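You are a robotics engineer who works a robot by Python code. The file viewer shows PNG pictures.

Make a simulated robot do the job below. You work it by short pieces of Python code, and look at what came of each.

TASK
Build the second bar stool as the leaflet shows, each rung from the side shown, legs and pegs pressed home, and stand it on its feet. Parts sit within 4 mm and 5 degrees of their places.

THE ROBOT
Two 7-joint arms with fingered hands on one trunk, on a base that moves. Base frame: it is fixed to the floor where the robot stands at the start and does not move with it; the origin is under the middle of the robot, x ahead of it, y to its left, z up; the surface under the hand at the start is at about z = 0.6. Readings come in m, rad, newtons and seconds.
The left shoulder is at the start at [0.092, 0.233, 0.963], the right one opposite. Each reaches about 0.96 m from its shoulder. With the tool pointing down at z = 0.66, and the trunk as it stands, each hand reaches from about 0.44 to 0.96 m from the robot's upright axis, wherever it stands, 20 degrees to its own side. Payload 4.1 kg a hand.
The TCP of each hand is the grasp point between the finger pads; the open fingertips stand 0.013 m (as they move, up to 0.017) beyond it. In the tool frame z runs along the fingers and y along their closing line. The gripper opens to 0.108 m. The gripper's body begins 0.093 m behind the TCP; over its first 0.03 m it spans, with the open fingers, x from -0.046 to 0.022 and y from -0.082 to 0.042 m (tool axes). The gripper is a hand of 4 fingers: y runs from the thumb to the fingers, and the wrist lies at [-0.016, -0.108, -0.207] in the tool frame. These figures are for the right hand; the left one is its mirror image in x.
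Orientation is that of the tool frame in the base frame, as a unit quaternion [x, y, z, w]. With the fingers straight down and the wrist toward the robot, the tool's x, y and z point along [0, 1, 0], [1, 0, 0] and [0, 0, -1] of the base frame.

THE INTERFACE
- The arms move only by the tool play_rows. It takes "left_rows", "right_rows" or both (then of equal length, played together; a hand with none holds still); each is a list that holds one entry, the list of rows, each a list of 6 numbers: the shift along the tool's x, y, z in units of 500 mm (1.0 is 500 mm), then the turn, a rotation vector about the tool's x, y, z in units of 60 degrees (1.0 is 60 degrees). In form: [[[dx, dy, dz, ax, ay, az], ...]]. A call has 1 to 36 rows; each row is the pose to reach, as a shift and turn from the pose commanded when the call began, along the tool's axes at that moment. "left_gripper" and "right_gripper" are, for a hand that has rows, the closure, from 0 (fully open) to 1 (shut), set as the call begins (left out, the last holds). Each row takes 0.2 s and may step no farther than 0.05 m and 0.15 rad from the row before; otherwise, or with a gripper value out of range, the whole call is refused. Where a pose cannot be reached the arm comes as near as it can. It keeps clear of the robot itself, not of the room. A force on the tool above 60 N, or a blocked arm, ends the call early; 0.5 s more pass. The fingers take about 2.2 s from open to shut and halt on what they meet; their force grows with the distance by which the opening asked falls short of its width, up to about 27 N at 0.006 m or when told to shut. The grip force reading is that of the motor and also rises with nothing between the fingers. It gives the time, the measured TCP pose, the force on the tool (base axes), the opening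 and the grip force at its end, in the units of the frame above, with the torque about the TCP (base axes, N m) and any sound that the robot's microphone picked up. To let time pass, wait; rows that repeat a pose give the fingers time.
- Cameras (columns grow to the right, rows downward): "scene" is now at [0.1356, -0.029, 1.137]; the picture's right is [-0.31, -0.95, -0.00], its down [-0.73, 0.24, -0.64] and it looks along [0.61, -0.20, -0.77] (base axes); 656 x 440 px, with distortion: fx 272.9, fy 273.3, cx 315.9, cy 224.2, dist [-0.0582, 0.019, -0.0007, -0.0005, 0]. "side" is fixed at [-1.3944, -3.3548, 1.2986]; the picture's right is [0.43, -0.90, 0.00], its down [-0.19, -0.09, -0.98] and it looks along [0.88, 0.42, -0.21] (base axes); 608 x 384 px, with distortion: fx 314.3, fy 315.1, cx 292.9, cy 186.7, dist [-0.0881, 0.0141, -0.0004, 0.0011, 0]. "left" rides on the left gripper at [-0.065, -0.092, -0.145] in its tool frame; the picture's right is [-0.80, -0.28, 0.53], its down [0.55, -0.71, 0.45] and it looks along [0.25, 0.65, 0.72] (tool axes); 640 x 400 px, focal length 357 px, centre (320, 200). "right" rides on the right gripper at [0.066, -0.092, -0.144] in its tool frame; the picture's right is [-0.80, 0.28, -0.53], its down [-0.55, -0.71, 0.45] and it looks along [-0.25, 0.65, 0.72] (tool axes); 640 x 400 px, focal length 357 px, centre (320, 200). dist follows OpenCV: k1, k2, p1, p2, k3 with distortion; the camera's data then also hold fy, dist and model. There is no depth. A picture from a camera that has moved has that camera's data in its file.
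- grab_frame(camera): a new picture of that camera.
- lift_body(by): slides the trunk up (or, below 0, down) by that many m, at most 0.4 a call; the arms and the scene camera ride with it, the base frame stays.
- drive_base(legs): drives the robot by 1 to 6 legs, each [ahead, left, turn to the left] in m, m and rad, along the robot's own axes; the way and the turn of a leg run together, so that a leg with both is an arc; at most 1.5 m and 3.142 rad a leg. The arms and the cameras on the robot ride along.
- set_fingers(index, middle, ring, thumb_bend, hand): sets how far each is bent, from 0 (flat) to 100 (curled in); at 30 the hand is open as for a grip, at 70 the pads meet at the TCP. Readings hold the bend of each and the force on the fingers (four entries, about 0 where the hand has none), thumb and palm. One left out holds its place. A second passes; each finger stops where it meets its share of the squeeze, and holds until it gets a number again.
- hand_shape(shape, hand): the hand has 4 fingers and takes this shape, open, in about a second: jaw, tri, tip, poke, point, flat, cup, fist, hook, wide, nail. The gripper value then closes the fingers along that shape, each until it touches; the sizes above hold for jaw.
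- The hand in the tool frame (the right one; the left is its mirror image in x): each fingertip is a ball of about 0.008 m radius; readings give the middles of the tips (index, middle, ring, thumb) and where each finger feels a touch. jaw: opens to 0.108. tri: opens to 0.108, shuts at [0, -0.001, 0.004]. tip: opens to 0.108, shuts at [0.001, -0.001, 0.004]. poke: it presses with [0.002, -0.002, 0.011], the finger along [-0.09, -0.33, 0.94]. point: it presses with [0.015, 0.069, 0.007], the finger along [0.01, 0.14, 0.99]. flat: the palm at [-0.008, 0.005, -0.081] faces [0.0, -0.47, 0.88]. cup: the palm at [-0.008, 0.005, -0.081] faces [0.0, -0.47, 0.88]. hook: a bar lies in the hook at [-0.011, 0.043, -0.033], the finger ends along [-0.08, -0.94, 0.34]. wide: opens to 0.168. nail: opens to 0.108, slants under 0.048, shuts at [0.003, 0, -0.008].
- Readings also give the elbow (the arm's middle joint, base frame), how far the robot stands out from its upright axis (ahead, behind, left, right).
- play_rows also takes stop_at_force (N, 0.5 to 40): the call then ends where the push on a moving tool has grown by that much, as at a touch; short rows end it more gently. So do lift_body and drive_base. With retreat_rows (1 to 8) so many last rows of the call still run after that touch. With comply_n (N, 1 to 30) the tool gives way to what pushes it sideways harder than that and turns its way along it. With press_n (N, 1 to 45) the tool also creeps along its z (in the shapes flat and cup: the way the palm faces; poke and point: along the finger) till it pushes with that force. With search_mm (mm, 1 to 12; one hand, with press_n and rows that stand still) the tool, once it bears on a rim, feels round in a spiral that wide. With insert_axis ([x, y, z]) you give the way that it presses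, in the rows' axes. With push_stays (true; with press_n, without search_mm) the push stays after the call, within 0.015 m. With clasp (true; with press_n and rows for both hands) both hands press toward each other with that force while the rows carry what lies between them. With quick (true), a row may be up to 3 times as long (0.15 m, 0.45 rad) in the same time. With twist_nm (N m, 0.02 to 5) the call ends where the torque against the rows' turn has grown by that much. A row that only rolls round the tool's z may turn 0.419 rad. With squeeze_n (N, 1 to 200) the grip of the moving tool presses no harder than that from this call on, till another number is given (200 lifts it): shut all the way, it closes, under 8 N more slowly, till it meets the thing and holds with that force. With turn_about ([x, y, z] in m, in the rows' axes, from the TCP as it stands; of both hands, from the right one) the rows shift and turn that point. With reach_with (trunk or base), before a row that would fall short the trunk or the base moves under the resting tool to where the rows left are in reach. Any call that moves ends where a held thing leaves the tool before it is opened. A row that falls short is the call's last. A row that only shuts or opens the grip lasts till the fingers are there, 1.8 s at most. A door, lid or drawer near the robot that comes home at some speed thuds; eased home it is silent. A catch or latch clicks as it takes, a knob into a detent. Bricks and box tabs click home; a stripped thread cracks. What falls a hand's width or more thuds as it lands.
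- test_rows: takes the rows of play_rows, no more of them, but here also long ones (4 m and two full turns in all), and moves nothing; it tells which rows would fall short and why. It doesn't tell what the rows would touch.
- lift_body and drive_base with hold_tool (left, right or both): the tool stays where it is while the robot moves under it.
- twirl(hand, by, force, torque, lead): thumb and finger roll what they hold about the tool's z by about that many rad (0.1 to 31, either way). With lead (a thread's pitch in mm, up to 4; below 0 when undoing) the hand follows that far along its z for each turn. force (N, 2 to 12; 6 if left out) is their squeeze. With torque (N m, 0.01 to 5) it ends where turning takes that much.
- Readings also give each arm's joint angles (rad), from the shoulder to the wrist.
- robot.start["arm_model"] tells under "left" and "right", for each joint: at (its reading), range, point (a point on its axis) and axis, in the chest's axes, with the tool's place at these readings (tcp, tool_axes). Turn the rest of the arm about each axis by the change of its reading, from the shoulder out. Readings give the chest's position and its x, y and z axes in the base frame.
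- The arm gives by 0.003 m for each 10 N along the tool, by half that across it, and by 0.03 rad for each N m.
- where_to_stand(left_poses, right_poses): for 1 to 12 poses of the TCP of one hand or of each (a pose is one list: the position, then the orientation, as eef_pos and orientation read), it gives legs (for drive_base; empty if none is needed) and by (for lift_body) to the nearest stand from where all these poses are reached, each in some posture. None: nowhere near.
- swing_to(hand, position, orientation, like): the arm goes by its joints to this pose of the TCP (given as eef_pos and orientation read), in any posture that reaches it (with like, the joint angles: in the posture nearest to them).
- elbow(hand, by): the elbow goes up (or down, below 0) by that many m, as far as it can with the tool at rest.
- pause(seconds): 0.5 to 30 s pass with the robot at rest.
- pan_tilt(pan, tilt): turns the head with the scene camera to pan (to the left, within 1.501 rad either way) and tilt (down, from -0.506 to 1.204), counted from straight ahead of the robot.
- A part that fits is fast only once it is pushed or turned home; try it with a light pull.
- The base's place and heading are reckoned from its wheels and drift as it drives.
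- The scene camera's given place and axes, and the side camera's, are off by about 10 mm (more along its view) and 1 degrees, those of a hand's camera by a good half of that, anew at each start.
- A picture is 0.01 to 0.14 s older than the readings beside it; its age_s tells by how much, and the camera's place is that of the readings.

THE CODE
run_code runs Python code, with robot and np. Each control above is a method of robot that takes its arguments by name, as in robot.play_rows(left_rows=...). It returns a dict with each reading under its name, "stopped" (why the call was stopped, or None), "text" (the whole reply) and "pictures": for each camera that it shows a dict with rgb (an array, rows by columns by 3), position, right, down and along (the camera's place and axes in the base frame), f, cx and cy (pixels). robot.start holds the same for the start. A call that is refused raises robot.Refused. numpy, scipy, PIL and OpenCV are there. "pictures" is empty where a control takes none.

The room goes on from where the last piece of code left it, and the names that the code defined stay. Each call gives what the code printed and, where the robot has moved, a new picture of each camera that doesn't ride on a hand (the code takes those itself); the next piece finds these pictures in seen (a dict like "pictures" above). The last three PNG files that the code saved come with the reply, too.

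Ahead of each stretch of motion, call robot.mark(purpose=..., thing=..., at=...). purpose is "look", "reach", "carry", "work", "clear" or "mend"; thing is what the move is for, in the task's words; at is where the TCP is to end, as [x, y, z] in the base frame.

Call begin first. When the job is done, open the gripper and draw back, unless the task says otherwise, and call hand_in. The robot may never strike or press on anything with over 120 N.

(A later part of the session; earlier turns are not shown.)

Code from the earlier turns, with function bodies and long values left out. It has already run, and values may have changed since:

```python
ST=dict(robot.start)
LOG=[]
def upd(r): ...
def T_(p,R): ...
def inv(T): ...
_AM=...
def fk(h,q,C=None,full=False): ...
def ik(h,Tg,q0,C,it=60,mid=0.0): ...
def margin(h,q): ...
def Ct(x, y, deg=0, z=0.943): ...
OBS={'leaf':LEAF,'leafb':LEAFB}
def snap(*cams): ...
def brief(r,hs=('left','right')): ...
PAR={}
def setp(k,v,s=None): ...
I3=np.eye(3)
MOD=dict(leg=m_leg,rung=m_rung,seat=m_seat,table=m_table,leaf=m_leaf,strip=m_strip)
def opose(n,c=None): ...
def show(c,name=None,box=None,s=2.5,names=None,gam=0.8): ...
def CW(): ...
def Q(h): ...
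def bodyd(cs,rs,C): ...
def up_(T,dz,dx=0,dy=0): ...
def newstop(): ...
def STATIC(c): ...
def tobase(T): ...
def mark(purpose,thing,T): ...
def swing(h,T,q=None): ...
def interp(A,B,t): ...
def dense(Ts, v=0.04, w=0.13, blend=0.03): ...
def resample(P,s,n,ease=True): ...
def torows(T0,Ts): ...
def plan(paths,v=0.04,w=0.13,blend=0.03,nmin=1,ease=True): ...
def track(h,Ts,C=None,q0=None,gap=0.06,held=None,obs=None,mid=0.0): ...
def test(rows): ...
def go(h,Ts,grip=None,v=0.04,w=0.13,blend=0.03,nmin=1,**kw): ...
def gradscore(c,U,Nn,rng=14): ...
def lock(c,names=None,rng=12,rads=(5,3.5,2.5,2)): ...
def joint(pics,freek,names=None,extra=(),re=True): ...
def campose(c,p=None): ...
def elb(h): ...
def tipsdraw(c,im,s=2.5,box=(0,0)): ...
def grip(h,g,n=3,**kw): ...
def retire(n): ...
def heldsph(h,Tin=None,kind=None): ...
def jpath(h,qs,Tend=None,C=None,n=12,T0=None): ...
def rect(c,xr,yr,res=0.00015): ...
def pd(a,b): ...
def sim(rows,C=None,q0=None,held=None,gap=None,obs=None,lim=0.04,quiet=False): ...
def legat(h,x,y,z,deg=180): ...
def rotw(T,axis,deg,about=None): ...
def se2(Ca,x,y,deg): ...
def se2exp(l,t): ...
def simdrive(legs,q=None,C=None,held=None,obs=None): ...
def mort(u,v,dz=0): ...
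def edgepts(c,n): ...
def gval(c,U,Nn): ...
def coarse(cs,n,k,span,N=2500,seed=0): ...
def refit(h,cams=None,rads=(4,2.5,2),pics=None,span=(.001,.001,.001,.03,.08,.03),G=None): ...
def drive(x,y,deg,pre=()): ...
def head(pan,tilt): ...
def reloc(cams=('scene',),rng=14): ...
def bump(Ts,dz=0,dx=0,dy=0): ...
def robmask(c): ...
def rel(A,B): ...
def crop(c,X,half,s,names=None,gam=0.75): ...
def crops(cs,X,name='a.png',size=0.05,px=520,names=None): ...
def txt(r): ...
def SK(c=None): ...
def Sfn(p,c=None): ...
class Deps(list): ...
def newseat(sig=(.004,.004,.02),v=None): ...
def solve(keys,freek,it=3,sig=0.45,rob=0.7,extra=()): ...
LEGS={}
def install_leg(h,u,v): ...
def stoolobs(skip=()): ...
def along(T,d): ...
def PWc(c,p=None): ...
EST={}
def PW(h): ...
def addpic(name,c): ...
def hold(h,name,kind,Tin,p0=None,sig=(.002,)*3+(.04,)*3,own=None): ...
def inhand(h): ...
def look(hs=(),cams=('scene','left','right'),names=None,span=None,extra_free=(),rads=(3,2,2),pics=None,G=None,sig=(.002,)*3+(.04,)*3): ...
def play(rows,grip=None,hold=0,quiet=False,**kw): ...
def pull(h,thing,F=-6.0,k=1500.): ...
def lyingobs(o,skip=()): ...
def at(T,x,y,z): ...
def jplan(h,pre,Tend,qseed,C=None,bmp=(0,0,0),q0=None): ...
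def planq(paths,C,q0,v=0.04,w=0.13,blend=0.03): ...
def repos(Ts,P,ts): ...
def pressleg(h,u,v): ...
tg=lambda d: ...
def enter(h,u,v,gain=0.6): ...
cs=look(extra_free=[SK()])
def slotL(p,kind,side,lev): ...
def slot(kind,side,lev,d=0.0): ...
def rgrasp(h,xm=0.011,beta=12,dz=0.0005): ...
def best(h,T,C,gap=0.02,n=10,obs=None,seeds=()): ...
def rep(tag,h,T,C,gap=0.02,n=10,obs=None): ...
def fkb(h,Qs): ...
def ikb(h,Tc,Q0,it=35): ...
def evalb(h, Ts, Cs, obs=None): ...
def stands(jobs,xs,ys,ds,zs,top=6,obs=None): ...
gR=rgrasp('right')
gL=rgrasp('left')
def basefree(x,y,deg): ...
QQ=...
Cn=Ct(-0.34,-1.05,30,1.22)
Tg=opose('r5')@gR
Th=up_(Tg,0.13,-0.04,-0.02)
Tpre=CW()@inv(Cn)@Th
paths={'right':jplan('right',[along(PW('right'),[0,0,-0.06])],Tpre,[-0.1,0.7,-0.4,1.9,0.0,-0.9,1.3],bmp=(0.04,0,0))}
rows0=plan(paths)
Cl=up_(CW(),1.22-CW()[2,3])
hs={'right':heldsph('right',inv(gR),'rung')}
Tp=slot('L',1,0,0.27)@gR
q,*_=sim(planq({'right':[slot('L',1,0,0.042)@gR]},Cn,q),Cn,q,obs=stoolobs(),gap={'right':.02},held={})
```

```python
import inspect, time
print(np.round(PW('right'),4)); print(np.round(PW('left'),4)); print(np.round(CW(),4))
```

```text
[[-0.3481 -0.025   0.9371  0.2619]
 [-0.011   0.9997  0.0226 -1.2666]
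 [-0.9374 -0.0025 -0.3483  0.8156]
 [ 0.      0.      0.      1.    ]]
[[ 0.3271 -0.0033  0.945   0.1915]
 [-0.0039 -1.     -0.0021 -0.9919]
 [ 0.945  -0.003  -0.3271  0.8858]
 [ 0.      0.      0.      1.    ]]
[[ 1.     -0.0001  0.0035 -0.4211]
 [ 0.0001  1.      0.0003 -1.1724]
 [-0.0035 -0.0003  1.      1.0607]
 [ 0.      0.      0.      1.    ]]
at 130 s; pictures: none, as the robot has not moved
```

```python
cs=snap('scene','side','right')
show(cs[0],'a.png',s=2,names=[]); show(cs[1],'b.png',s=2,names=[]); show(cs[2],'c.png',s=1.6,names=[])
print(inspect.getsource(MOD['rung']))
```

```text
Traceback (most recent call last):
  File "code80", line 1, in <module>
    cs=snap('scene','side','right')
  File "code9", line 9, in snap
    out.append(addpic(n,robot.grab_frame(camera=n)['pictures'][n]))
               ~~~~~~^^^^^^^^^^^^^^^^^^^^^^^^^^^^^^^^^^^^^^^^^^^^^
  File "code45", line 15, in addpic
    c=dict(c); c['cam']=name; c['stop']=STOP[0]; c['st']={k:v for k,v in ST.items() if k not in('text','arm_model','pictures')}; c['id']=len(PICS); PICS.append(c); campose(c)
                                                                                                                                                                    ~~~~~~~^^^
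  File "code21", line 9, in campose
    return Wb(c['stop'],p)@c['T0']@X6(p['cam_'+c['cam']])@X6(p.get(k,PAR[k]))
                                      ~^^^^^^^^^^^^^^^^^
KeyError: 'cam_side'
at 130 s; pictures: none, as the robot has not moved
```

```python
setp('cam_side',np.zeros(6),[.01]*3+[.02]*3)
cs=snap('scene','side','right')
show(cs[0],'a.png',s=2,names=[]); show(cs[1],'b.png',s=2,names=[]); show(cs[2],'c.png',s=1.6,names=[])
print(PAR['strip'],PAR['SP'])
```

```text
pics [(77, 'scene'), (78, 'side'), (79, 'right')]
[0.3202 0.0321 0.0171] [ 0.0159 -0.9432  0.0027]
at 130 s; pictures: a.png, b.png, c.png
```

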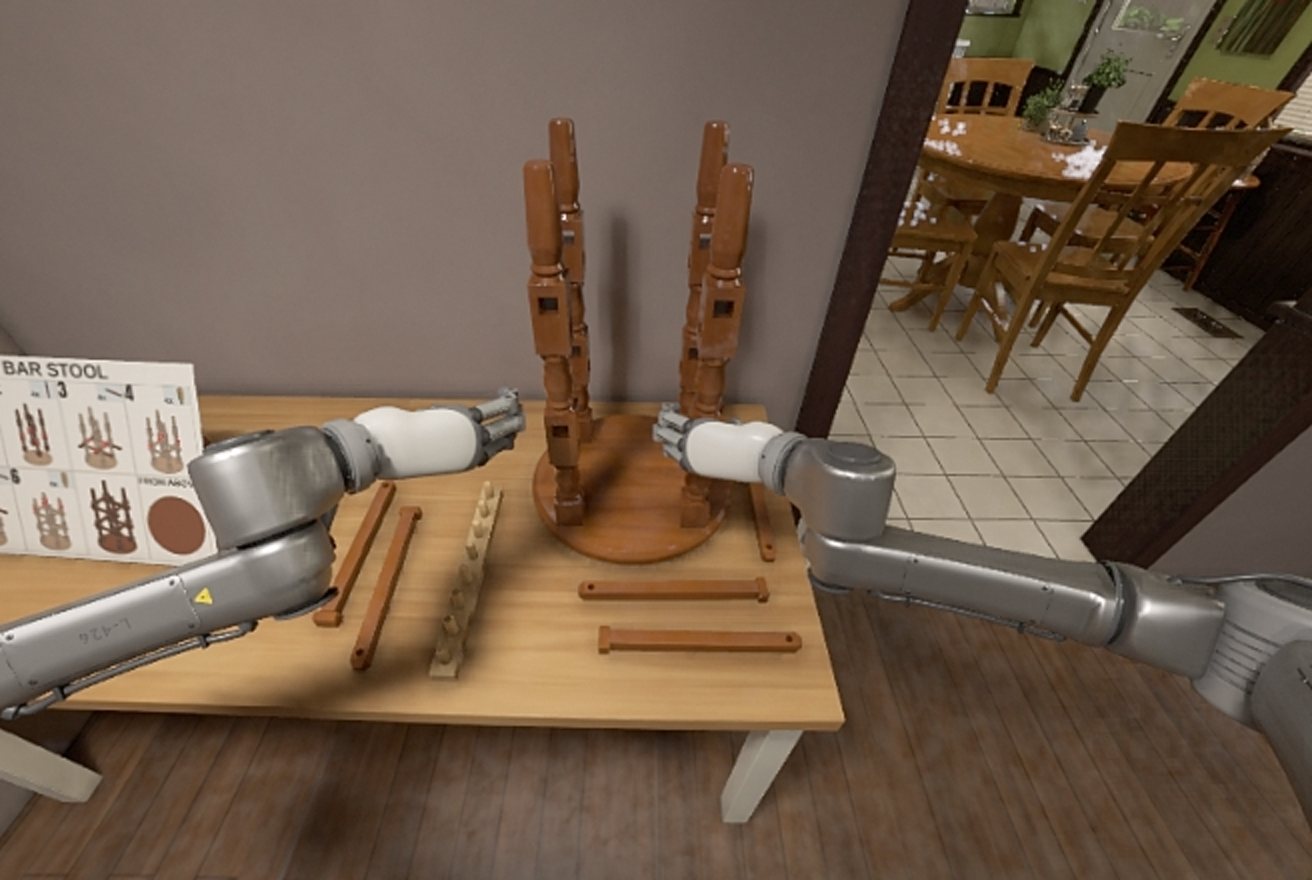

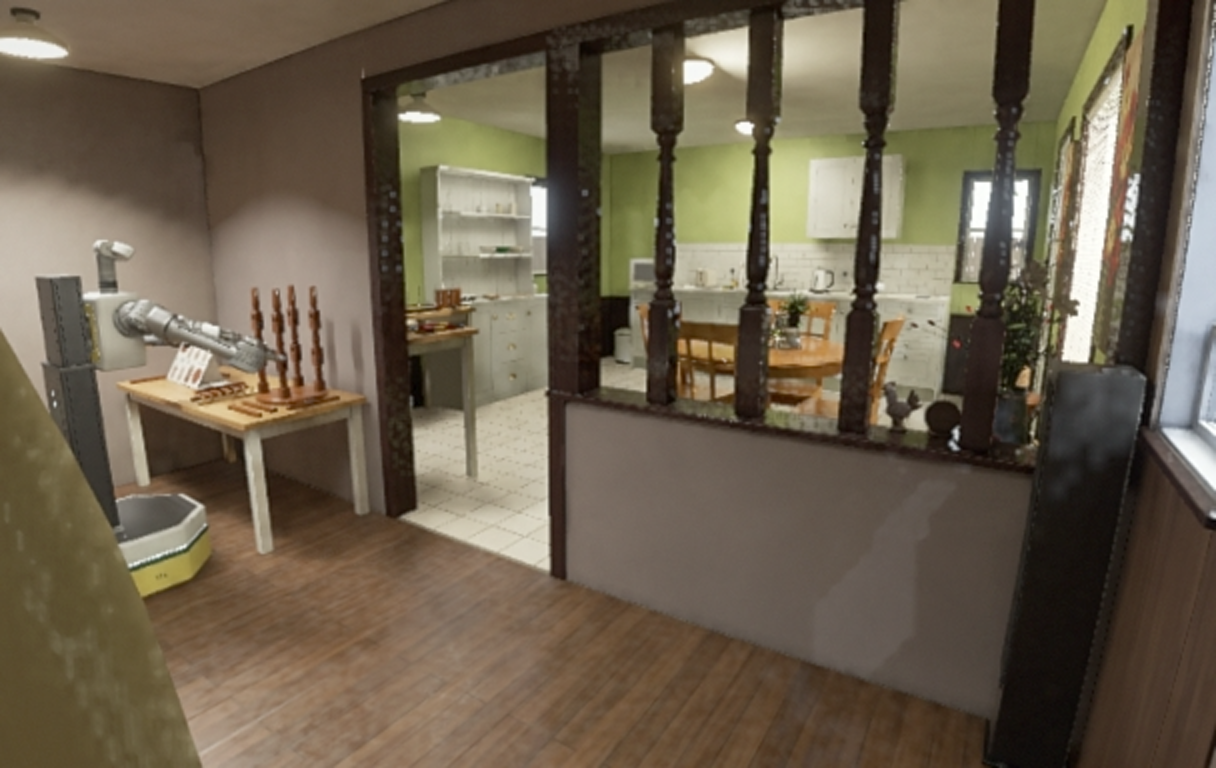

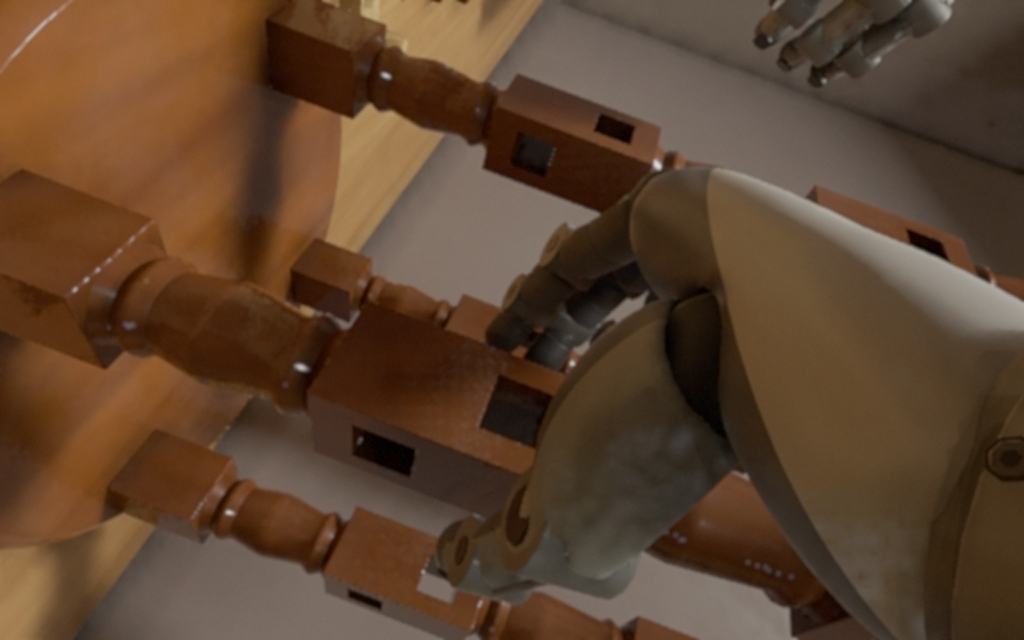

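```python
print({h:len(v) for h,v in rows0.items()})
for T in rows0['right'][::4]: print(T[:3,3].round(3), T[:3,2].round(2), T[:3,0].round(2))
q,w,e,m=sim(rows0,obs=stoolobs(),gap={'right':0.06})
print(_AM['right']['rng'].round(2)); print(_AM['left']['rng'].round(2))
print(gR.round(4)); print(gL.round(4))
for n in ['r1','r2','r3','r4','r5','r6','r7','r8']: print(n,PAR[n].round(4),np.degrees(PAR[n][2]).round(1))
```

```text
{'right': 22}
[ 0.243 -1.267  0.823] [ 0.94  0.02 -0.35] [-0.35 -0.01 -0.94]
[ 0.178 -1.318  0.791] [ 0.81 -0.03 -0.59] [-0.55  0.31 -0.77]
[ 0.126 -1.389  0.734] [ 0.59 -0.03 -0.81] [-0.59  0.67 -0.45]
[ 0.049 -1.473  0.674] [ 0.36  0.04 -0.93] [-0.37  0.92 -0.11]
[-0.058 -1.568  0.617] [ 0.19  0.13 -0.97] [0.04 0.99 0.14]
[-0.171 -1.654  0.588] [ 0.1   0.18 -0.98] [0.43 0.88 0.21]
  sim right 22 rows err 0.0002 margin 0.21 [-0.94  0.88 -0.05  2.21  0.04 -0.56  1.26] elb [-0.61 -1.67  0.93]
    {'r:L-1-1': (0.007, 1, 0)}
[[-1.15  2.97]
 [-0.4   2.57]
 [-2.57  2.57]
 [ 0.03  2.51]
 [-2.86  2.86]
 [-2.01  2.01]
 [-3.    3.  ]]
[[-1.15  2.97]
 [-0.4   2.57]
 [-2.57  2.57]
 [ 0.03  2.51]
 [-2.86  2.86]
 [-2.01  2.01]
 [-3.    3.  ]]
[[ 0.9781  0.      0.2079  0.0195]
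 [ 0.     -1.      0.      0.    ]
 [ 0.2079  0.     -0.9781  0.0064]
 [ 0.      0.      0.      1.    ]]
[[-0.9781 -0.      0.2079  0.0195]
 [-0.      1.      0.      0.    ]
 [-0.2079  0.     -0.9781  0.0064]
 [ 0.      0.      0.      1.    ]]
r1 [ 0.1301 -0.6724  0.0133] 0.8
r2 [ 0.0985 -0.7646 -0.0046] -0.3
r3 [ 0.2742 -0.8211  3.1882] 182.7
r4 [ 0.0269 -0.112   0.0085] 0.5
r5 [ 0.1539 -1.3523  1.5972] 91.5
r6 [ 0.0736 -1.1486 -1.5693] -89.9
r7 [ 0.456  -1.3793 -3.1379] -179.8
r8 [ 0.4353 -0.1398 -1.576 ] -90.3
at 130 s; pictures: none, as the robot has not moved
```

```python
RUNGS={}; PEGS={}
def stoolobs(skip=()):
    o={k:v for k,v in OBS.items() if k!='seat'}; S=opose('S')
    o['seat']=(S@T_([0,0,-.016],I3),np.array([.148,.148,.016]))
    for n in LEGS:
        if n not in skip: o[n]=(opose(n)@T_([0,0,.245],I3),np.array([.02,.02,.245]))
    for n in RUNGS:
        if n not in skip: o[n]=(opose(n)@T_([.119,0,0],I3),np.array([.133,.012,.01]))
    return o
def HR(h): return {h:heldsph(h,inv(gR if h=='right' else gL),'rung')}
def wshort(w,lim=0.04): return {k:v[0] for k,v in w.items() if v[0]<lim}
C0=CW(); qr=Q('right'); ql=Q('left')
Tg=opose('r5')@gR
T1=along(PW('right'),[0,0,-0.07])
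for dz in (0.0,0.08,0.16,0.24):
    C=up_(C0,dz)
    print('--- dz',dz)
    rows=planq({'right':[T1]},C0,{'right':qr}); q,w,e,m=sim(rows,C0,{'right':qr,'left':ql},held={},gap={'right':.06},obs=stoolobs(),quiet=True)
    Ta=up_(Tg,0.06)
    p=jplan('right',[],Ta,q['right'],C,q0=q['right'])
    for nm,paths,held in (('appr',p+[Tg],{}),('carry',[up_(Tg,0.05),at(Tg,0.17,-1.54,0.74),slot('L',1,0,0.275)@gR],HR('right')),('stroke',[slot('L',1,0,0.042)@gR],HR('right'))):
        rows=planq({'right':paths},C,q); q,w,e,m=sim(rows,C,q,held=held,gap={'right':.04},obs=stoolobs(),quiet=True)
        print(nm,len(rows['right']),'err %.4f m %.2f'%(e['right'],m['right']),q['right'].round(2),wshort(w))
```

```text
--- dz 0.0
appr 19 err 0.0001 m 0.32 [ 0.32  0.64 -0.75  1.98  0.27 -1.17  1.04] {'r:L-1-1': 0.001, 'r:seat': 0.011, 'r:table': 0.026}
carry 16 err 0.0001 m 0.39 [ 1.12  0.67 -0.64  0.77  1.12 -1.    0.21] {'r:held-table': 0.015, 'r:seat': 0.021, 'r:held-L-1-1': 0.02, 'r:held-L+1-1': 0.022}
stroke 8 err 0.0001 m 0.79 [ 1.14  0.44 -0.76  0.99  0.8  -1.06  0.71] {'r:held-L+1-1': -0.032, 'r:held-L+1+1': -0.026, 'r:L+1-1': 0.005, 'r:L-1-1': -0.009}
--- dz 0.08
appr 19 err 0.0001 m 0.33 [ 0.25  0.55 -0.76  1.78  0.18 -0.99  0.99] {'r:L-1-1': -0.003, 'r:seat': 0.011, 'r:table': 0.026}
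carry 16 err 0.0001 m 0.48 [ 1.12  0.57 -0.7   0.52  1.22 -0.84  0.05] {'r:held-table': 0.015, 'r:seat': 0.021, 'r:held-L-1-1': 0.02, 'r:held-L+1-1': 0.022}
stroke 8 err 0.0001 m 0.59 [ 1.08  0.38 -0.82  0.85  0.79 -0.9   0.68] {'r:held-L+1-1': -0.032, 'r:held-L+1+1': -0.026, 'r:L+1-1': 0.005, 'r:L-1-1': -0.009}
--- dz 0.16
appr 19 err 0.0002 m 0.34 [ 0.21  0.44 -0.75  1.53  0.11 -0.79  0.94] {'r:L-1-1': -0.012, 'r:seat': 0.011, 'r:table': 0.026}
carry 16 err 0.0319 m 0.21 [ 1.15  0.47 -1.06  0.24  1.74 -0.66 -0.2 ] {'r:held-table': 0.015, 'r:seat': 0.021, 'r:held-L-1-1': 0.02, 'r:held-L+1-1': 0.022}
stroke 7 err 0.0035 m 0.03 [ 1.35  0.13 -2.41  0.22  2.73 -0.45  0.21] {'r:held-L+1-1': -0.028, 'r:held-L+1+1': -0.026, 'r:L-1-1': -0.021, 'r:L+1-1': 0.005}
--- dz 0.24
appr 19 err 0.0000 m 0.35 [ 0.21  0.31 -0.72  1.21  0.05 -0.56  0.88] {'r:L-1-1': -0.02, 'r:seat': 0.011, 'r:table': 0.026}
carry 16 err 0.0417 m 0.21 [ 1.03  0.58 -1.36  0.59  1.58 -0.37  0.25] {'r:held-table': 0.015, 'r:seat': 0.021, 'r:held-L-1-1': 0.02, 'r:held-L+1-1': 0.022}
stroke 8 err 0.0445 m 0.20 [ 1.15  0.14 -1.65  0.23  1.86 -0.4   0.31] {'r:held-L+1-1': -0.028, 'r:held-L+1+1': -0.026, 'r:L+1-1': -0.003, 'r:L-1-1': -0.023}
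at 130 s; pictures: none, as the robot has not moved
```

```python
t0=time.time()
Ts=[opose('r5')@gR,slot('L',1,0,0.27)@gR,slot('L',1,0,0.042)@gR,opose('r3')@gR,slot('L',-1,0,0.27)@gR,slot('L',-1,0,0.042)@gR]
G,QQ=stands([('right',Ts)],np.arange(-0.4,-0.19,0.04),np.arange(-1.4,-0.9,0.06),(0,15,30,45,60),(1.06,1.14,1.22,1.3),top=16)
print(time.time()-t0); print(QQ[0].round(2))
Ts=[opose('r5')@gR,slot('L',1,0,0.27)@gR,slot('L',1,0,0.042)@gR]
G2,QQ2=stands([('right',Ts)],np.arange(-0.44,-0.19,0.04),np.arange(-1.6,-0.9,0.06),(0,15,30,45),(1.06,1.14,1.22),top=8)
print(QQ2[0].round(2))
```

```text
[-0.36 -1.04 30.    1.22] [0.64 0.7  0.72 0.52 0.74 0.5 ]
[-0.4  -1.04 30.    1.14] [0.59 0.62 0.52 0.56 0.73 0.51]
[-0.28 -0.98 30.    1.3 ] [0.55 0.58 0.74 0.52 0.7  0.5 ]
[-0.32 -1.04 45.    1.3 ] [0.46 0.62 0.65 0.56 0.68 0.47]
[-0.28 -1.04 30.    1.3 ] [0.54 0.88 0.74 0.45 0.72 0.55]
[-0.24 -0.92  0.    1.22] [0.91 0.52 0.51 0.44 0.94 0.57]
[-0.4  -1.1  45.    1.22] [0.54 0.71 0.64 0.54 0.71 0.44]
[-0.32 -1.1  45.    1.3 ] [0.46 0.86 0.63 0.48 0.63 0.44]
[-0.28 -0.92 15.    1.22] [0.68 0.43 0.74 0.45 0.87 0.62]
[-0.32 -1.04 30.    1.22] [0.55 0.91 0.74 0.48 0.66 0.43]
[-0.32 -0.98 15.    1.22] [0.88 0.55 0.71 0.43 0.89 0.58]
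[-0.24 -0.98 30.    1.3 ] [0.46 0.79 0.56 0.49 0.6  0.43]
[-0.28 -0.92 15.    1.14] [0.53 0.68 0.54 0.42 0.73 0.49]
[-0.32 -0.98 30.    1.22] [0.55 0.63 0.74 0.56 0.69 0.41]
[-0.4  -1.1  30.    1.14] [0.56 0.88 0.61 0.45 0.66 0.41]
[-0.36 -1.1  60.    1.3 ] [0.41 0.51 0.66 0.61 0.61 0.5 ]
15.801940441131592
[[-0.51  0.24  0.29  1.87  0.49 -0.79  0.17]
 [ 0.02  1.24 -0.13  1.    1.61 -0.67 -0.07]
 [ 0.74  1.5  -1.66  1.41  0.04 -0.12  2.28]
 [ 0.61  0.11 -0.16  0.88  0.89 -1.22 -0.97]
 [-0.41  0.68  0.73  1.69  1.02 -1.13 -0.01]
 [-0.47  1.45 -0.4   2.01  0.1  -0.54  1.82]]
[-0.2  -0.94  0.    1.22] [0.78 0.87 0.6 ]
[-0.44 -1.36 45.    1.22] [0.76 1.09 0.74]
[-0.44 -1.36 30.    1.22] [0.87 0.97 0.6 ]
[-0.44 -1.42 45.    1.22] [0.82 1.11 0.74]
[-0.28 -1.   15.    1.22] [0.81 0.89 0.74]
[-0.44 -1.3  30.    1.22] [0.82 0.93 0.63]
[-0.44 -1.3  45.    1.22] [0.74 1.03 0.74]
[-0.32 -1.   15.    1.22] [0.84 0.66 0.7 ]
[[-0.25  1.09 -0.81  1.73 -0.36 -0.25  1.62]
 [ 0.48  1.12 -0.57  1.17  1.51 -0.73 -0.08]
 [ 1.05  1.24 -1.81  1.64  0.3  -0.28  1.79]]
at 130 s; pictures: none, as the robot has not moved
```

```python
t0=time.time()
TR=[opose('r5')@gR,slot('L',1,0,0.27)@gR,slot('L',1,0,0.042)@gR]
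TL=[opose('r6')@gL,slot('H',-1,0,0.27)@gL,slot('H',-1,0,0.042)@gL,opose('r2')@gL,slot('H',1,0,0.27)@gL,slot('H',1,0,0.042)@gL]
G,QQ=stands([('right',TR),('left',TL)],np.arange(-0.48,-0.23,0.04),np.arange(-1.6,-1.15,0.06),(0,15,30,45),(1.06,1.14,1.22,1.3),top=12)
print(time.time()-t0); print(QQ[0].round(2))
G1,QQ1=stands([('right',TR),('left',TL[:3])],np.arange(-0.48,-0.23,0.04),np.arange(-1.7,-1.15,0.06),(0,15,30,45),(1.06,1.14,1.22,1.3),top=8)
print(QQ1[0].round(2))
```

```text
[-0.4  -1.36 15.    1.3 ] [0.91 0.71 0.43 0.91 0.37 0.21 0.43 0.29 0.3 ]
[-0.44 -1.3  15.    1.22] [0.95 0.7  0.28 0.88 0.32 0.2  0.72 0.3  0.2 ]
[-0.4 -1.3 15.   1.3] [0.9  0.68 0.5  0.81 0.33 0.19 0.56 0.36 0.24]
[-0.44 -1.36 15.    1.22] [1.   0.72 0.21 0.99 0.38 0.16 0.66 0.25 0.25]
[-0.4  -1.42 30.    1.22] [0.87 1.07 0.7  0.88 0.28 0.22 0.26 0.12 0.35]
[-0.4  -1.48 15.    1.22] [0.76 0.9  0.27 0.94 0.2  0.12 0.52 0.15 0.34]
[-0.4  -1.36 30.    1.14] [0.57 0.95 0.65 0.8  0.27 0.09 0.75 0.22 0.18]
[-0.4  -1.42 15.    1.22] [0.9  0.94 0.42 0.9  0.28 0.09 0.7  0.14 0.27]
[-0.4  -1.24 15.    1.22] [0.82 0.88 0.5  0.81 0.24 0.1  0.62 0.27 0.09]
[-0.4  -1.54 30.    1.06] [0.55 0.85 0.53 0.72 0.13 0.09 0.53 0.09 0.34]
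[-0.32 -1.6  15.    1.22] [0.48 1.05 0.27 0.95 0.09 0.16 0.19 0.33 0.4 ]
[-0.44 -1.42 30.    1.14] [0.71 1.09 0.52 0.92 0.17 0.21 0.47 0.08 0.34]
18.94073796272278
[[ 0.49  0.5  -1.47  1.28 -0.22 -0.81  2.09]
 [ 0.93  0.82 -1.54  1.01  0.81 -0.34  1.34]
 [ 1.12  0.4  -1.78  0.75  0.86 -0.44  1.61]
 [ 0.51  0.51 -1.53  1.29 -0.23 -0.52  1.76]
 [ 1.46  0.06 -2.06  1.97  1.23 -1.63 -2.55]
 [ 1.07 -0.04 -1.47  1.07  0.65 -1.8   2.77]
 [ 0.71  0.57 -1.64  0.77  0.49 -0.84  2.57]
 [ 1.44  0.49 -2.28  2.19  0.9  -1.52 -2.63]
 [ 1.02  0.38 -1.47  1.38  0.63 -1.71  2.71]]
[-0.24 -1.7  45.    1.3 ] [0.55 0.81 0.74 0.74 0.36 0.45]
[-0.28 -1.7  45.    1.3 ] [0.59 0.91 0.74 0.55 0.36 0.51]
[-0.36 -1.52 30.    1.3 ] [0.75 1.07 0.68 0.9  0.31 0.31]
[-0.32 -1.64 45.    1.3 ] [0.64 0.96 0.74 0.62 0.31 0.41]
[-0.24 -1.7  30.    1.3 ] [0.29 0.93 0.42 0.99 0.33 0.35]
[-0.36 -1.58 30.    1.3 ] [0.66 1.02 0.4  0.88 0.26 0.37]
[-0.32 -1.64 30.    1.3 ] [0.52 1.08 0.3  0.91 0.24 0.37]
[-0.4  -1.46 30.    1.22] [0.88 1.08 0.68 0.94 0.33 0.23]
[[ 0.53  0.15 -1.49  1.08 -0.07 -1.27  2.42]
 [ 0.24  0.75 -0.67  1.69  0.08 -1.19  1.68]
 [ 1.03  0.57 -1.63  1.18  0.53 -1.02  2.23]
 [ 0.68  0.52 -1.29  1.04  1.58 -0.38 -0.44]
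 [ 0.    0.17 -0.74  1.98 -0.51 -1.64  1.52]
 [ 1.06  0.28 -1.61  1.48  0.49 -1.56  2.5 ]]
at 130 s; pictures: none, as the robot has not moved
```

```python
t0=time.time()
TR=[opose('r7')@gR]+[slot('L',s,0,d)@gR for s in(1,-1) for d in(0.27,0.042)]
TL=[opose('r6')@gL]+[slot('H',s,0,d)@gL for s in(1,-1) for d in(0.27,0.042)]
G,QQ=stands([('right',TR),('left',TL)],np.arange(-0.4,-0.1,0.04),np.arange(-1.85,-1.5,0.05),(0,15,30,45),(1.14,1.22,1.3),top=14)
print(time.time()-t0); print(QQ[0].round(2))
for z in (1.06,1.14,1.22,1.3):
    C=at(CW(),CW()[0,3],CW()[1,3],z)
    s,q=evalb('right',[opose('r5')@gR],[C]); s2,q2=evalb('left',[opose('r2')@gL,opose('r6')@gL],[C]); print(z,s.round(2),s2.round(2),q2[0].round(2))
print({k:v for k,v in ST.items() if 'stand' in k or 'out' in k})
```

```text
[-0.16 -1.75 45.    1.22] [0.52 0.5  0.71 0.33 0.34 1.1  0.47 0.74 0.25 0.34]
[-0.12 -1.8  45.    1.22] [0.52 0.49 0.69 0.27 0.34 1.   0.55 0.74 0.23 0.42]
[-0.2  -1.75 45.    1.22] [0.16 0.57 0.74 0.36 0.42 1.03 0.5  0.74 0.27 0.37]
[-0.32 -1.6  45.    1.14] [0.47 0.59 0.74 0.16 0.43 0.91 0.3  0.5  0.16 0.2 ]
[-0.2  -1.8  45.    1.14] [0.48 0.51 0.74 0.17 0.38 1.1  0.5  0.74 0.14 0.39]
[-0.16 -1.85 45.    1.14] [0.39 0.54 0.73 0.11 0.38 0.97 0.61 0.74 0.14 0.48]
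[-0.16 -1.8  45.    1.14] [0.52 0.41 0.66 0.07 0.3  1.04 0.46 0.74 0.11 0.36]
[-0.16 -1.8  45.    1.22] [0.07 0.56 0.74 0.31 0.41 0.92 0.6  0.74 0.3  0.45]
[-0.36 -1.5  45.    1.14] [0.29 0.67 0.74 0.16 0.35 0.87 0.07 0.41 0.22 0.19]
[-0.24 -1.75 45.    1.14] [0.48 0.52 0.74 0.18 0.4  1.05 0.45 0.71 0.06 0.33]
[-0.32 -1.65 45.    1.14] [0.06 0.63 0.74 0.24 0.52 1.   0.4  0.6  0.06 0.27]
[-0.16 -1.75 45.    1.14] [0.52 0.33 0.62 0.05 0.23 0.87 0.33 0.67 0.1  0.25]
[-0.28 -1.7  45.    1.14] [0.39 0.58 0.74 0.25 0.44 1.01 0.4  0.64 0.05 0.29]
[-0.2  -1.75 45.    1.14] [0.52 0.42 0.7  0.18 0.31 0.95 0.37 0.68 0.05 0.28]
18.637059926986694
[[ 0.81  0.49 -1.12  0.9   1.66 -0.6  -0.56]
 [ 0.16  0.11 -0.19  1.89 -0.31 -1.51  1.04]
 [ 1.14  0.55 -1.59  1.42  0.59 -1.29  2.29]
 [-0.08  0.06 -0.63  2.12 -0.6  -1.68  1.29]
 [ 1.1   0.37 -1.58  1.69  0.53 -1.67  2.53]
 [ 0.45  0.74 -0.87  1.41  1.32 -0.67 -0.37]
 [ 0.3   0.93 -0.68  2.05  0.23 -1.47  1.75]
 [ 1.16  0.75 -1.58  1.57  0.62 -1.26  2.25]
 [-0.1  -0.01 -0.37  2.27 -0.54 -1.67  0.99]
 [ 1.12  0.59 -1.58  1.9   0.54 -1.67  2.52]]
1.06 [[0.55]] [[0.36 0.52]] [[ 0.21 -0.03  0.12  1.74 -0.69 -1.65  1.42]
 [ 0.16  0.13 -0.8   1.99 -0.18 -1.44  0.94]]
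1.14 [[0.75]] [[0.37 0.69]] [[ 0.12  0.26 -0.23  1.61 -0.4  -1.64  1.85]
 [ 0.33  0.39 -1.13  1.83 -0.12 -1.23  1.4 ]]
1.22 [[1.]] [[0.58 0.87]] [[ 0.12  0.22 -0.23  1.36 -0.44 -1.43  1.95]
 [ 0.59  0.47 -1.57  1.6  -0.13 -1.03  1.91]]
1.3 [[0.9]] [[0.63 0.76]] [[ 0.23  0.43 -0.7   1.12 -0.15 -1.31  2.37]
 [ 0.52  0.36 -1.58  1.28 -0.24 -0.83  1.99]]
{'stands out': [0.707, 0.289, 0.634, 0.564], "left joints allow a turn about the tool's z of": [3.491, -1.396], "right joints allow a turn about the tool's z of": [1.222, -4.014], 'left hand out of reach, approached as far as the arm can': 'row 1'}
at 130 s; pictures: none, as the robot has not moved
```

```python
seenG=set()
for r in LOG:
    for h in('right','left'):
        if h+'_fingertips' in r and h+'_finger_gap' in r:
            g=round(r[h+'_finger_gap'],3)
            if (h,g) not in seenG:
                seenG.add((h,g)); print(h,g,np.round(np.array(r[h+'_fingertips'])*1000,1).tolist())
TgR=opose('r5')@gR; TgL=opose('r2')@gL
C0=CW(); q0={'right':Q('right'),'left':Q('left')}
TaR=up_(TgR,0.06); TaL=up_(TgL,0.06)
pR=jplan('right',[along(PW('right'),[0,0,-0.075])],TaR,q0['right'],bmp=(0,-0.03,0))
pL=jplan('left',[],TaL,np.array([0.21,0.1,-0.1,1.74,-0.5,-1.6,1.5]),bmp=(0.0,0,0))
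rowsA=plan({'right':pR,'left':pL}); q,w,e,m=sim(rowsA,obs=stoolobs(),gap={'right':0.06,'left':0.05})
rowsB=planq({'right':[TgR],'left':[TgL]},C0,q); qB,w,e,m=sim(rowsB,C0,q,obs=stoolobs(),gap={'right':0.045,'left':0.045})
```

```text
right 0.107 [[9.2, 61.0, 3.3], [-9.9, 62.0, 4.0], [-27.9, 62.1, 0.0], [-7.4, -61.4, 1.5]]
left 0.108 [[-9.3, 61.4, 4.4], [9.7, 61.0, 3.6], [27.2, 61.4, -0.2], [6.9, -60.4, 1.0]]
left 0.058 [[-8.1, 37.2, 4.7], [9.8, 37.3, 3.7], [27.6, 37.5, -0.1], [2.7, -36.2, 3.1]]
left 0.034 [[-8.0, 22.9, 4.3], [10.3, 23.8, 4.1], [27.0, 24.2, 0.2], [2.1, -27.9, 3.3]]
left 0.032 [[-7.7, 24.2, 3.5], [9.9, 24.0, 4.1], [26.9, 25.0, -0.3], [2.3, -25.8, 3.1]]
right 0.062 [[9.4, 39.2, 3.5], [-10.3, 38.7, 3.6], [-27.4, 39.8, 0.1], [-3.5, -38.7, 3.2]]
left 0.031 [[-8.9, 23.1, 4.6], [9.5, 23.2, 5.5], [27.9, 25.0, -0.3], [1.7, -27.8, 3.7]]
right 0.031 [[8.1, 22.2, 4.2], [-8.3, 21.8, 3.8], [-26.1, 21.8, 1.2], [-1.8, -27.8, 3.3]]
right 0.03 [[8.1, 22.2, 4.2], [-10.4, 22.2, 3.9], [-26.1, 21.8, 1.2], [-1.8, -27.8, 3.3]]
left 0.03 [[-8.7, 24.4, 4.5], [8.7, 24.0, 4.2], [26.3, 25.6, -0.2], [2.5, -27.0, 2.8]]
right 0.029 [[9.8, 21.4, 4.5], [-10.1, 23.2, 4.4], [-25.6, 22.7, 0.3], [-1.8, -27.8, 3.3]]
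left 0.062 [[-8.9, 39.6, 4.6], [9.5, 39.1, 4.1], [26.2, 40.2, -0.1], [3.9, -39.3, 3.7]]
right 0.061 [[8.0, 39.1, 3.8], [-9.3, 38.9, 3.8], [-27.1, 38.6, -0.1], [-4.4, -39.1, 2.6]]
right 0.06 [[8.9, 37.3, 4.2], [-10.5, 38.1, 4.1], [-27.4, 37.6, -0.4], [-3.9, -38.7, 2.6]]
left 0.059 [[-8.9, 37.0, 4.1], [10.1, 38.2, 4.3], [27.9, 38.4, 0.1], [4.2, -37.4, 3.6]]
right 0.059 [[8.9, 37.3, 4.2], [-9.2, 37.5, 3.7], [-27.4, 37.6, -0.4], [-3.9, -38.7, 2.6]]
left 0.033 [[-8.6, 25.7, 4.4], [9.1, 26.2, 3.4], [26.4, 27.2, 0.3], [1.1, -23.9, 3.0]]
left 0.063 [[-8.8, 40.4, 3.7], [10.6, 39.8, 4.0], [27.5, 39.8, 0.1], [4.1, -40.3, 3.0]]
  sim right 27 rows err 0.0001 margin 0.27 [ 0.38  0.67 -0.7   2.1   0.35 -1.32  1.05] elb [-0.19 -1.62  0.78]
  sim left 27 rows err 0.0001 margin 0.20 [ 0.3  -0.07  0.19  1.84 -0.75 -1.75  1.27] elb [-0.21 -0.96  0.7 ]
    {'r:L-1-1': (0.007, 0, 0), 'l:body': (0.011, 20, 26), 'r:seat': (0.038, 0, 26)}
  sim right 4 rows err 0.0001 margin 0.43 [ 0.32  0.63 -0.74  1.98  0.27 -1.18  1.03] elb [-0.21 -1.61  0.77]
  sim left 4 rows err 0.0001 margin 0.29 [ 0.23 -0.09  0.18  1.73 -0.73 -1.61  1.37] elb [-0.24 -0.96  0.69]
    {'l:body': (0.005, 21, 3), 'r:seat': (0.01, 4, 3), 'l:table': (0.026, 5, 3), 'r:table': (0.026, 5, 3)}
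at 130 s; pictures: none, as the robot has not moved
```

```python
C0=CW(); q0={'right':Q('right'),'left':Q('left')}
C1=up_(C0,0.16); q1=dict(q0)
for t in np.linspace(0,1,12):
    for h in q1: q1[h]=ik(h,PW(h),q1[h],up_(C0,0.16*t))[0]
print({h:v.round(2) for h,v in q1.items()})
pR=jplan('right',[along(PW('right'),[0,0,-0.075])],TaR,q1['right'],C=C1,bmp=(0,-0.03,0),q0=q1['right'])
pL=jplan('left',[],TaL,np.array([0.12,0.25,-0.25,1.45,-0.4,-1.5,1.9]),C=C1,q0=q1['left'])
rowsA=planq({'right':pR,'left':pL},C1,q1); q,w,e,m=sim(rowsA,C1,q1,obs=stoolobs(),gap={'right':0.06,'left':0.05})
rowsB=planq({'right':[TgR],'left':[TgL]},C1,q); qB,w,e,m=sim(rowsB,C1,q,obs=stoolobs(),gap={'right':0.045,'left':0.045})
CC=Ct(-0.16,-1.75,45,1.22)
def preC(h,kind,side,lev,CC,C,back=0.1,d=0.27,dy=0,dz=0): 
    return C@T_([-back,dy,dz],I3)@inv(CC)@slot(kind,side,lev,d)@(gR if h=='right' else gL)
HH={**HR('right'),**HR('left')}
for back in (0.08,):
    TR_=preC('right','L',1,0,CC,C1,back,dy=-0.04); TL_=preC('left','H',1,0,CC,C1,back,dy=0.04); print(TR_[:3,3],TL_[:3,3])
    rowsC=planq({'right':[up_(TgR,0.05),TR_],'left':[up_(TgL,0.06),TL_]},C1,qB); qC,w,e,m=sim(rowsC,C1,qB,held=HH,obs=stoolobs(),gap={'right':0.02,'left':0.02})
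    for pre in ([],[(-0.42,-1.6,20)]):
        C=C1; legs=[]
        for p in pre+[(-0.16,-1.75,45)]:
            l=se2(C,*p); legs.append(l); C=C@se2exp(l,1)
        simdrive(legs,qC,C1,held=HH,obs=stoolobs())
        C=C1; dm=9
        for l in legs:
            for t in np.linspace(0,1,20): P_=(C@se2exp(l,t))[:2,3]; dm=min(dm,np.hypot(P_[0]-0.04,P_[1]+1.37))
            C=C@se2exp(l,1)
        print('   min dist to table leg',dm)
    q=qC
    for h,k,g in (('right','L',gR),('left','H',gL)):
        for d in (0.27,0.042):
            rows=planq({h:[slot(k,1,0,d)@g]},CC,q); q,w,e,m=sim(rows,CC,q,held=HH,obs=stoolobs(),gap={'right':0.02,'left':0.02})
```

```text
{'right': array([ 0.44,  0.64, -0.96,  1.57, -0.49, -0.17, -0.08]), 'left': array([ 0.22,  0.85, -0.78,  2.03, -0.06, -0.32, -0.54])}
  sim right 27 rows err 0.0002 margin 0.65 [ 0.15  0.34 -0.54  1.71  0.15 -1.01  0.7 ] elb [-0.27 -1.52  0.86]
  sim left 27 rows err 0.0001 margin 0.13 [ 0.26 -0.27  0.47  1.47 -0.91 -1.21  1.4 ] elb [-0.24 -1.03  0.87]
    {'r:L-1-1': (0.007, 0, 0), 'l:body': (-0.041, 21, 26), 'r:seat': (0.038, 0, 26)}
  sim right 4 rows err 0.0001 margin 0.70 [ 0.14  0.3  -0.55  1.53  0.11 -0.84  0.69] elb [-0.27 -1.5   0.86]
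  sim left 4 rows err 0.0001 margin 0.14 [ 0.24 -0.23  0.47  1.29 -0.94 -1.09  1.54] elb [-0.24 -1.01  0.86]
    {'l:body': (-0.04, 21, 0), 'r:seat': (0.01, 4, 3), 'l:table': (0.026, 5, 3), 'r:table': (0.026, 5, 3)}
[ 0.0817 -1.4947  0.7887] [ 0.0802 -0.7699  0.8245]
  sim right 9 rows err 0.0000 margin 0.39 [-0.04  0.26 -0.23  2.12 -0.23 -1.53  1.1 ] elb [-0.34 -1.5   0.85]
  sim left 9 rows err 0.0000 margin 0.13 [ 0.15 -0.12  0.35  2.13 -0.27 -1.55  0.42] elb [-0.27 -0.97  0.85]
    {'l:held-table': (0.016, 4, 0), 'l:body': (-0.047, 21, 2), 'r:held-table': (0.016, 4, 0), 'r:seat': (0.03, 4, 0), 'r:held-L-1-1': (0.008, 17, 6)}
  drive [[ 0.021 -0.65   0.785]] {'r:L-1-1': (0.039, 53, 0.0)}
   min dist to table leg 0.39869787283846847
  drive [[-0.074 -0.423  0.349]
 [ 0.14  -0.268  0.436]] {'r:L-1-1': (0.039, 53, 0.0)}
   min dist to table leg 0.4294194850855537
  sim right 4 rows err 0.0002 margin 0.44 [ 0.16  0.2  -0.27  1.9  -0.25 -1.53  1.15] elb [ 0.17 -1.85  0.85]
    {'r:held-L+1-1': (0.017, 17, 3)}
  sim right 8 rows err 0.0000 margin 0.40 [ 0.63 -0.   -0.37  1.21 -0.32 -1.4   1.39] elb [ 0.2  -1.67  0.92]
    {'r:held-L+1-1': (-0.032, 12, 3), 'r:body': (0.04, 20, 4), 'r:held-L+1+1': (-0.026, 17, 7), 'r:L+1-1': (0.003, 0, 7), 'r:L-1-1': (0.017, 31, 7)}
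  sim left 4 rows err 0.0002 margin 0.26 [ 0.29 -0.14  0.29  1.92 -0.38 -1.48  0.53] elb [-0.15 -1.47  0.86]
    {'l:body': (-0.007, 21, 1), 'l:held-L-1+1': (0.017, 17, 3)}
  sim left 8 rows err 0.0000 margin 0.18 [ 0.64 -0.22  0.18  1.3  -0.61 -1.31  0.92] elb [-0.04 -1.44  0.93]
    {'l:held-L-1+1': (-0.032, 12, 3), 'l:body': (-0.009, 20, 1), 'l:held-L+1+1': (-0.025, 17, 7), 'l:L-1+1': (0.003, 0, 7), 'l:L-1-1': (-0.006, 31, 7), 'l-r': (0.012, 53, 7)}
at 130 s; pictures: none, as the robot has not moved
```

```python
def elbsim(h,q,C,by):
    q=np.array(q,float); T=fk(h,q,C); z0=fk(h,q,C,True)[1][3][2]
    for i in range(200):
        T1,p,a=fk(h,q,C,True); J=np.vstack([np.cross(a,T1[:3,3]-p).T,a.T]); nv=np.linalg.svd(J)[2][-1]
        dz=(fk(h,q+1e-3*nv,C,True)[1][3][2]-p[3][2])/1e-3
        if abs(dz)<5e-3: break
        rem=z0+by-p[3][2]
        if abs(rem)<1e-3: break
        q2=ik(h,T,q+nv*np.clip(rem/dz,-0.04,0.04),C,10)[0]
        if margin(h,q2)<0.05: break
        q=q2
    return q
def chain(steps,q,C,verbose=True):
    # steps: ('rows',{h:[poses]},held,gap) | ('elb',h,by) | ('C',C) | ('hold',C)
    q={h:np.array(v) for h,v in q.items()}; out=[]
    for s in steps:
        if s[0]=='elb': q[s[1]]=elbsim(s[1],q[s[1]],C,s[2]); verbose and print('elb',s[1],q[s[1]].round(2),fk(s[1],q[s[1]],C,True)[1][3].round(2))
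        elif s[0]=='C': C=s[1]
        elif s[0]=='hold':
            for h in q:
                T=fk(h,q[h],C)
                for t in np.linspace(0,1,12): q[h]=ik(h,T,q[h],interp(C,s[1],t))[0]
            C=s[1]
        else:
            paths=s[1](q,C) if callable(s[1]) else s[1]
            rows=planq(paths,C,q); q,w,e,m=sim(rows,C,q,held=s[2],obs=s[4] if len(s)>4 else stoolobs(),gap={'right':s[3],'left':s[3]},quiet=True)
            w={k:v[:2] for k,v in w.items() if 'table' not in k or v[1]>15}
            out.append((m,e,w))
            if verbose: print(s[0],len(next(iter(rows.values()))),*['%s m%.2f e%.3f %s'%(h[0],m[h],e[h],q[h].round(2).tolist()) for h in rows],'\n     ',w)
    return q,C,out
for eb in (0.1,0.18):
    print('=====',eb)
    steps=[('hold',C1),('elb','left',eb),('elb','right',eb*.7),
     ('appr',lambda q,C:{'right':jplan('right',[along(fk('right',q['right'],C),[0,0,-0.075])],TaR,q['right'],C=C,bmp=(0,-0.03,0),q0=q['right']),'left':[TaL]},{},0.05),
     ('down',{'right':[TgR],'left':[TgL]},{},0.045),
     ('lift',{'right':[up_(TgR,0.05),TR_],'left':[up_(TgL,0.06),TL_]},HH,0.02),('C',CC),
     ('pre',{'right':[slot('L',1,0,.27)@gR],'left':[slot('H',1,0,.27)@gL]},HH,0.02),
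     ('strokeR',{'right':[slot('L',1,0,.042)@gR]},HH,0.02),('strokeL',{'left':[slot('H',1,0,.042)@gL]},HH,0.02)]
    chain(steps,q0,C0)
```

```text
===== 0.1
elb left [ 0.52  1.09 -1.15  1.88 -1.05 -0.29  0.74] [-0.19 -0.62  1.06]
elb right [ 0.67  0.78 -1.24  1.5  -1.22 -0.24  0.92] [-0.11 -1.63  1.01]
appr 26 r m0.67 e0.000 [0.45, 0.74, -1.14, 1.72, 0.12, -0.84, 1.41] l m0.50 e0.000 [0.12, 0.1, -0.06, 1.52, -0.55, -1.51, 1.73] 
      {'r:L-1-1': (0.001, 3)}
down 4 r m0.83 e0.000 [0.41, 0.65, -1.15, 1.53, 0.05, -0.7, 1.42] l m0.50 e0.000 [0.12, 0.1, -0.08, 1.34, -0.57, -1.36, 1.84] 
      {'r:seat': (0.01, 4)}
lift 9 r m0.32 e0.000 [0.17, 0.93, -0.81, 2.19, 0.06, -1.51, 1.89] l m0.34 e0.000 [-0.03, 0.38, -0.06, 2.17, -0.03, -1.58, 1.02] 
      {'r:seat': (0.03, 4), 'r:held-L-1-1': (0.008, 17)}
pre 4 r m0.36 e0.000 [0.37, 0.79, -0.84, 1.99, 0.12, -1.54, 1.85] l m0.38 e0.000 [0.17, 0.33, -0.14, 1.97, -0.09, -1.58, 1.07] 
      {'l:held-L-1+1': (0.017, 17), 'r:held-L+1-1': (0.017, 17)}
strokeR 8 r m0.45 e0.000 [0.8, 0.36, -0.96, 1.33, 0.18, -1.46, 1.84] 
      {'r:held-L+1-1': (-0.032, 12), 'r:held-L+1+1': (-0.026, 17), 'r:L+1-1': (0.003, 0)}
strokeL 8 l m0.43 e0.000 [0.6, 0.13, -0.32, 1.37, -0.21, -1.48, 1.28] 
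      {'l:held-L-1+1': (-0.032, 12), 'l:held-L+1+1': (-0.025, 17), 'l:L-1+1': (0.003, 0), 'l-r': (0.012, 53), 'l:L-1-1': (0.01, 31)}
===== 0.18
elb left [ 0.89  1.16 -1.62  1.87 -1.2  -0.52  1.11] [-0.13 -0.62  1.14]
elb right [ 0.88  0.83 -1.55  1.5  -1.24 -0.42  1.16] [-0.07 -1.63  1.07]
appr 26 r m0.68 e0.000 [0.58, 0.81, -1.34, 1.72, 0.09, -0.79, 1.62] l m0.33 e0.000 [0.17, 0.5, -0.52, 1.61, -0.14, -1.67, 2.15] 
      {'r:L-1-1': (0.001, 3)}
down 4 r m0.83 e0.000 [0.52, 0.71, -1.33, 1.52, -0.0, -0.67, 1.64] l m0.37 e0.000 [0.17, 0.46, -0.57, 1.42, -0.17, -1.52, 2.22] 
      {'r:seat': (0.01, 4)}
lift 9 r m0.31 e0.000 [0.33, 1.08, -1.05, 2.21, 0.11, -1.47, 2.11] l m0.30 e0.000 [-0.0, 0.93, -0.45, 2.21, 0.16, -1.46, 1.63] 
      {'r:seat': (0.03, 4), 'r:held-L-1-1': (0.008, 17)}
pre 4 r m0.34 e0.000 [0.51, 0.92, -1.06, 2.01, 0.2, -1.49, 2.04] l m0.33 e0.000 [0.24, 0.81, -0.55, 2.03, 0.18, -1.52, 1.61] 
      {'l:held-L-1+1': (0.017, 17), 'r:held-L+1-1': (0.017, 17)}
strokeR 8 r m0.49 e0.000 [0.88, 0.44, -1.13, 1.36, 0.31, -1.43, 1.97] 
      {'r:held-L+1-1': (-0.032, 12), 'r:held-L+1+1': (-0.026, 17), 'r:L+1-1': (0.003, 0)}
strokeL 8 l m0.45 e0.000 [0.7, 0.44, -0.75, 1.46, 0.14, -1.51, 1.65] 
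      {'l:held-L-1+1': (-0.032, 12), 'l:held-L+1+1': (-0.025, 17), 'l:L-1+1': (0.003, 0), 'l-r': (0.012, 53), 'l:L-1-1': (0.033, 31)}
at 130 s; pictures: none, as the robot has not moved
```

```python
mark('reach','rungs',TaR)
r=upd(robot.lift_body(by=0.16,hold_tool='both')); brief(r); txt(r)
mark('reach','rungs',TaL)
r=upd(robot.elbow(hand='left',by=0.16)); brief(r); txt(r)
EST.clear()
print(CW()[:3,3]); print(PW('right')[:3,3],PW('left')[:3,3], elb('left'), elb('right'))
q0={'right':Q('right'),'left':Q('left')}; C1=CW(); CC=Ct(-0.16,-1.75,45,C1[2,3])
steps=[('appr',lambda q,C:{'right':jplan('right',[along(fk('right',q['right'],C),[0,0,-0.08])],TaR,q['right'],C=C,bmp=(0,-0.03,0),q0=q['right']),'left':[TaL]},{},0.06),
     ('down',{'right':[TgR],'left':[TgL]},{},0.045),
     ('lift',{'right':[up_(TgR,0.05),TR_],'left':[up_(TgL,0.06),TL_]},HH,0.02),('C',CC),
     ('pre',{'right':[slot('L',1,0,.27)@gR],'left':[slot('H',1,0,.27)@gL]},HH,0.02),
     ('strokeR',{'right':[slot('L',1,0,.042)@gR]},HH,0.02),('strokeL',{'left':[slot('H',1,0,.042)@gL]},HH,0.02)]
_=chain(steps,q0,C1)
```

```text
t 133.4 stopped: None base [-0.1774, -0.727, -0.16] chest z 1.2205
  left [0.458, -0.6473, 0.8854] F [-0.8, 0.2, 0.4] M [-0.01, 0.0, 0.05] gap 0.0633 grip 0.0 ff [0.1, 0.0, 0.1, 0.0, 0.0, 0.0] q [0.204, 0.852, -0.77, 2.037, -0.065, -0.314, -0.538]
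  right [0.4845, -0.931, 0.8152] F [0.1, -0.4, 0.1] M [0.01, 0.01, -0.03] gap 0.0621 grip 0.2 ff [0.1, 0.1, 0.0, 0.0, 0.1, 0.1] q [0.442, 0.639, -0.969, 1.588, -0.492, -0.18, -0.077]
[]
t 135.3 stopped: None base [-0.1774, -0.727, -0.16] chest z 1.2206
  left [0.4585, -0.6478, 0.8858] F [0.0, 0.3, 0.5] M [-0.02, 0.0, -0.02] gap 0.0633 grip 0.1 ff [0.1, 0.0, 0.0, 0.1, 0.0, 0.1] q [0.799, 1.155, -1.503, 1.871, -1.194, -0.468, 1.051]
  right [0.485, -0.9314, 0.8152] F [0.0, -0.1, 0.6] M [-0.01, -0.02, -0.01] gap 0.0621 grip 0.1 ff [0.1, 0.1, 0.1, 0.0, 0.2, 0.0] q [0.442, 0.641, -0.969, 1.59, -0.492, -0.182, -0.077]
[]
[-0.4186 -1.1737  1.2206]
  elbow left [-0.14  -0.621  1.124] {}
  elbow right [-0.171 -1.605  0.94 ] {}
[ 0.2638 -1.2672  0.8152] [ 0.1922 -0.9916  0.8858] [-0.1403 -0.6211  1.1239] [-0.1712 -1.6051  0.9404]
appr 26 r m0.62 e0.000 [0.14, 0.34, -0.54, 1.72, 0.14, -1.01, 0.7] l m0.36 e0.000 [0.14, 0.42, -0.43, 1.6, -0.23, -1.65, 2.06] 
      {'r:L-1-1': (0.007, 0), 'r:seat': (0.038, 0)}
down 4 r m0.70 e0.000 [0.14, 0.3, -0.55, 1.54, 0.11, -0.84, 0.69] l m0.39 e0.000 [0.14, 0.4, -0.47, 1.41, -0.25, -1.5, 2.14] 
      {'r:seat': (0.01, 4)}
lift 9 r m0.39 e0.000 [-0.05, 0.25, -0.23, 2.13, -0.23, -1.54, 1.1] l m0.30 e0.000 [-0.03, 0.82, -0.36, 2.21, 0.13, -1.49, 1.51] 
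      {'r:seat': (0.03, 4), 'r:held-L-1-1': (0.008, 17)}
pre 4 r m0.43 e0.000 [0.16, 0.2, -0.27, 1.9, -0.25, -1.53, 1.15] l m0.34 e0.000 [0.21, 0.72, -0.46, 2.02, 0.13, -1.54, 1.51] 
      {'l:held-L-1+1': (0.017, 17), 'r:held-L+1-1': (0.017, 17)}
strokeR 8 r m0.40 e0.000 [0.63, -0.0, -0.37, 1.21, -0.32, -1.4, 1.39] 
      {'r:held-L+1-1': (-0.032, 12), 'r:body': (0.04, 20), 'r:held-L+1+1': (-0.026, 17), 'r:L+1-1': (0.003, 0), 'r:L-1-1': (0.017, 31)}
strokeL 8 l m0.43 e0.000 [0.67, 0.38, -0.67, 1.44, 0.08, -1.51, 1.58] 
      {'l:held-L-1+1': (-0.032, 12), 'l:held-L+1+1': (-0.025, 17), 'l:L-1+1': (0.003, 0), 'l-r': (0.012, 53), 'l:L-1-1': (0.029, 31)}
at 135 s; pictures: scene, side
```

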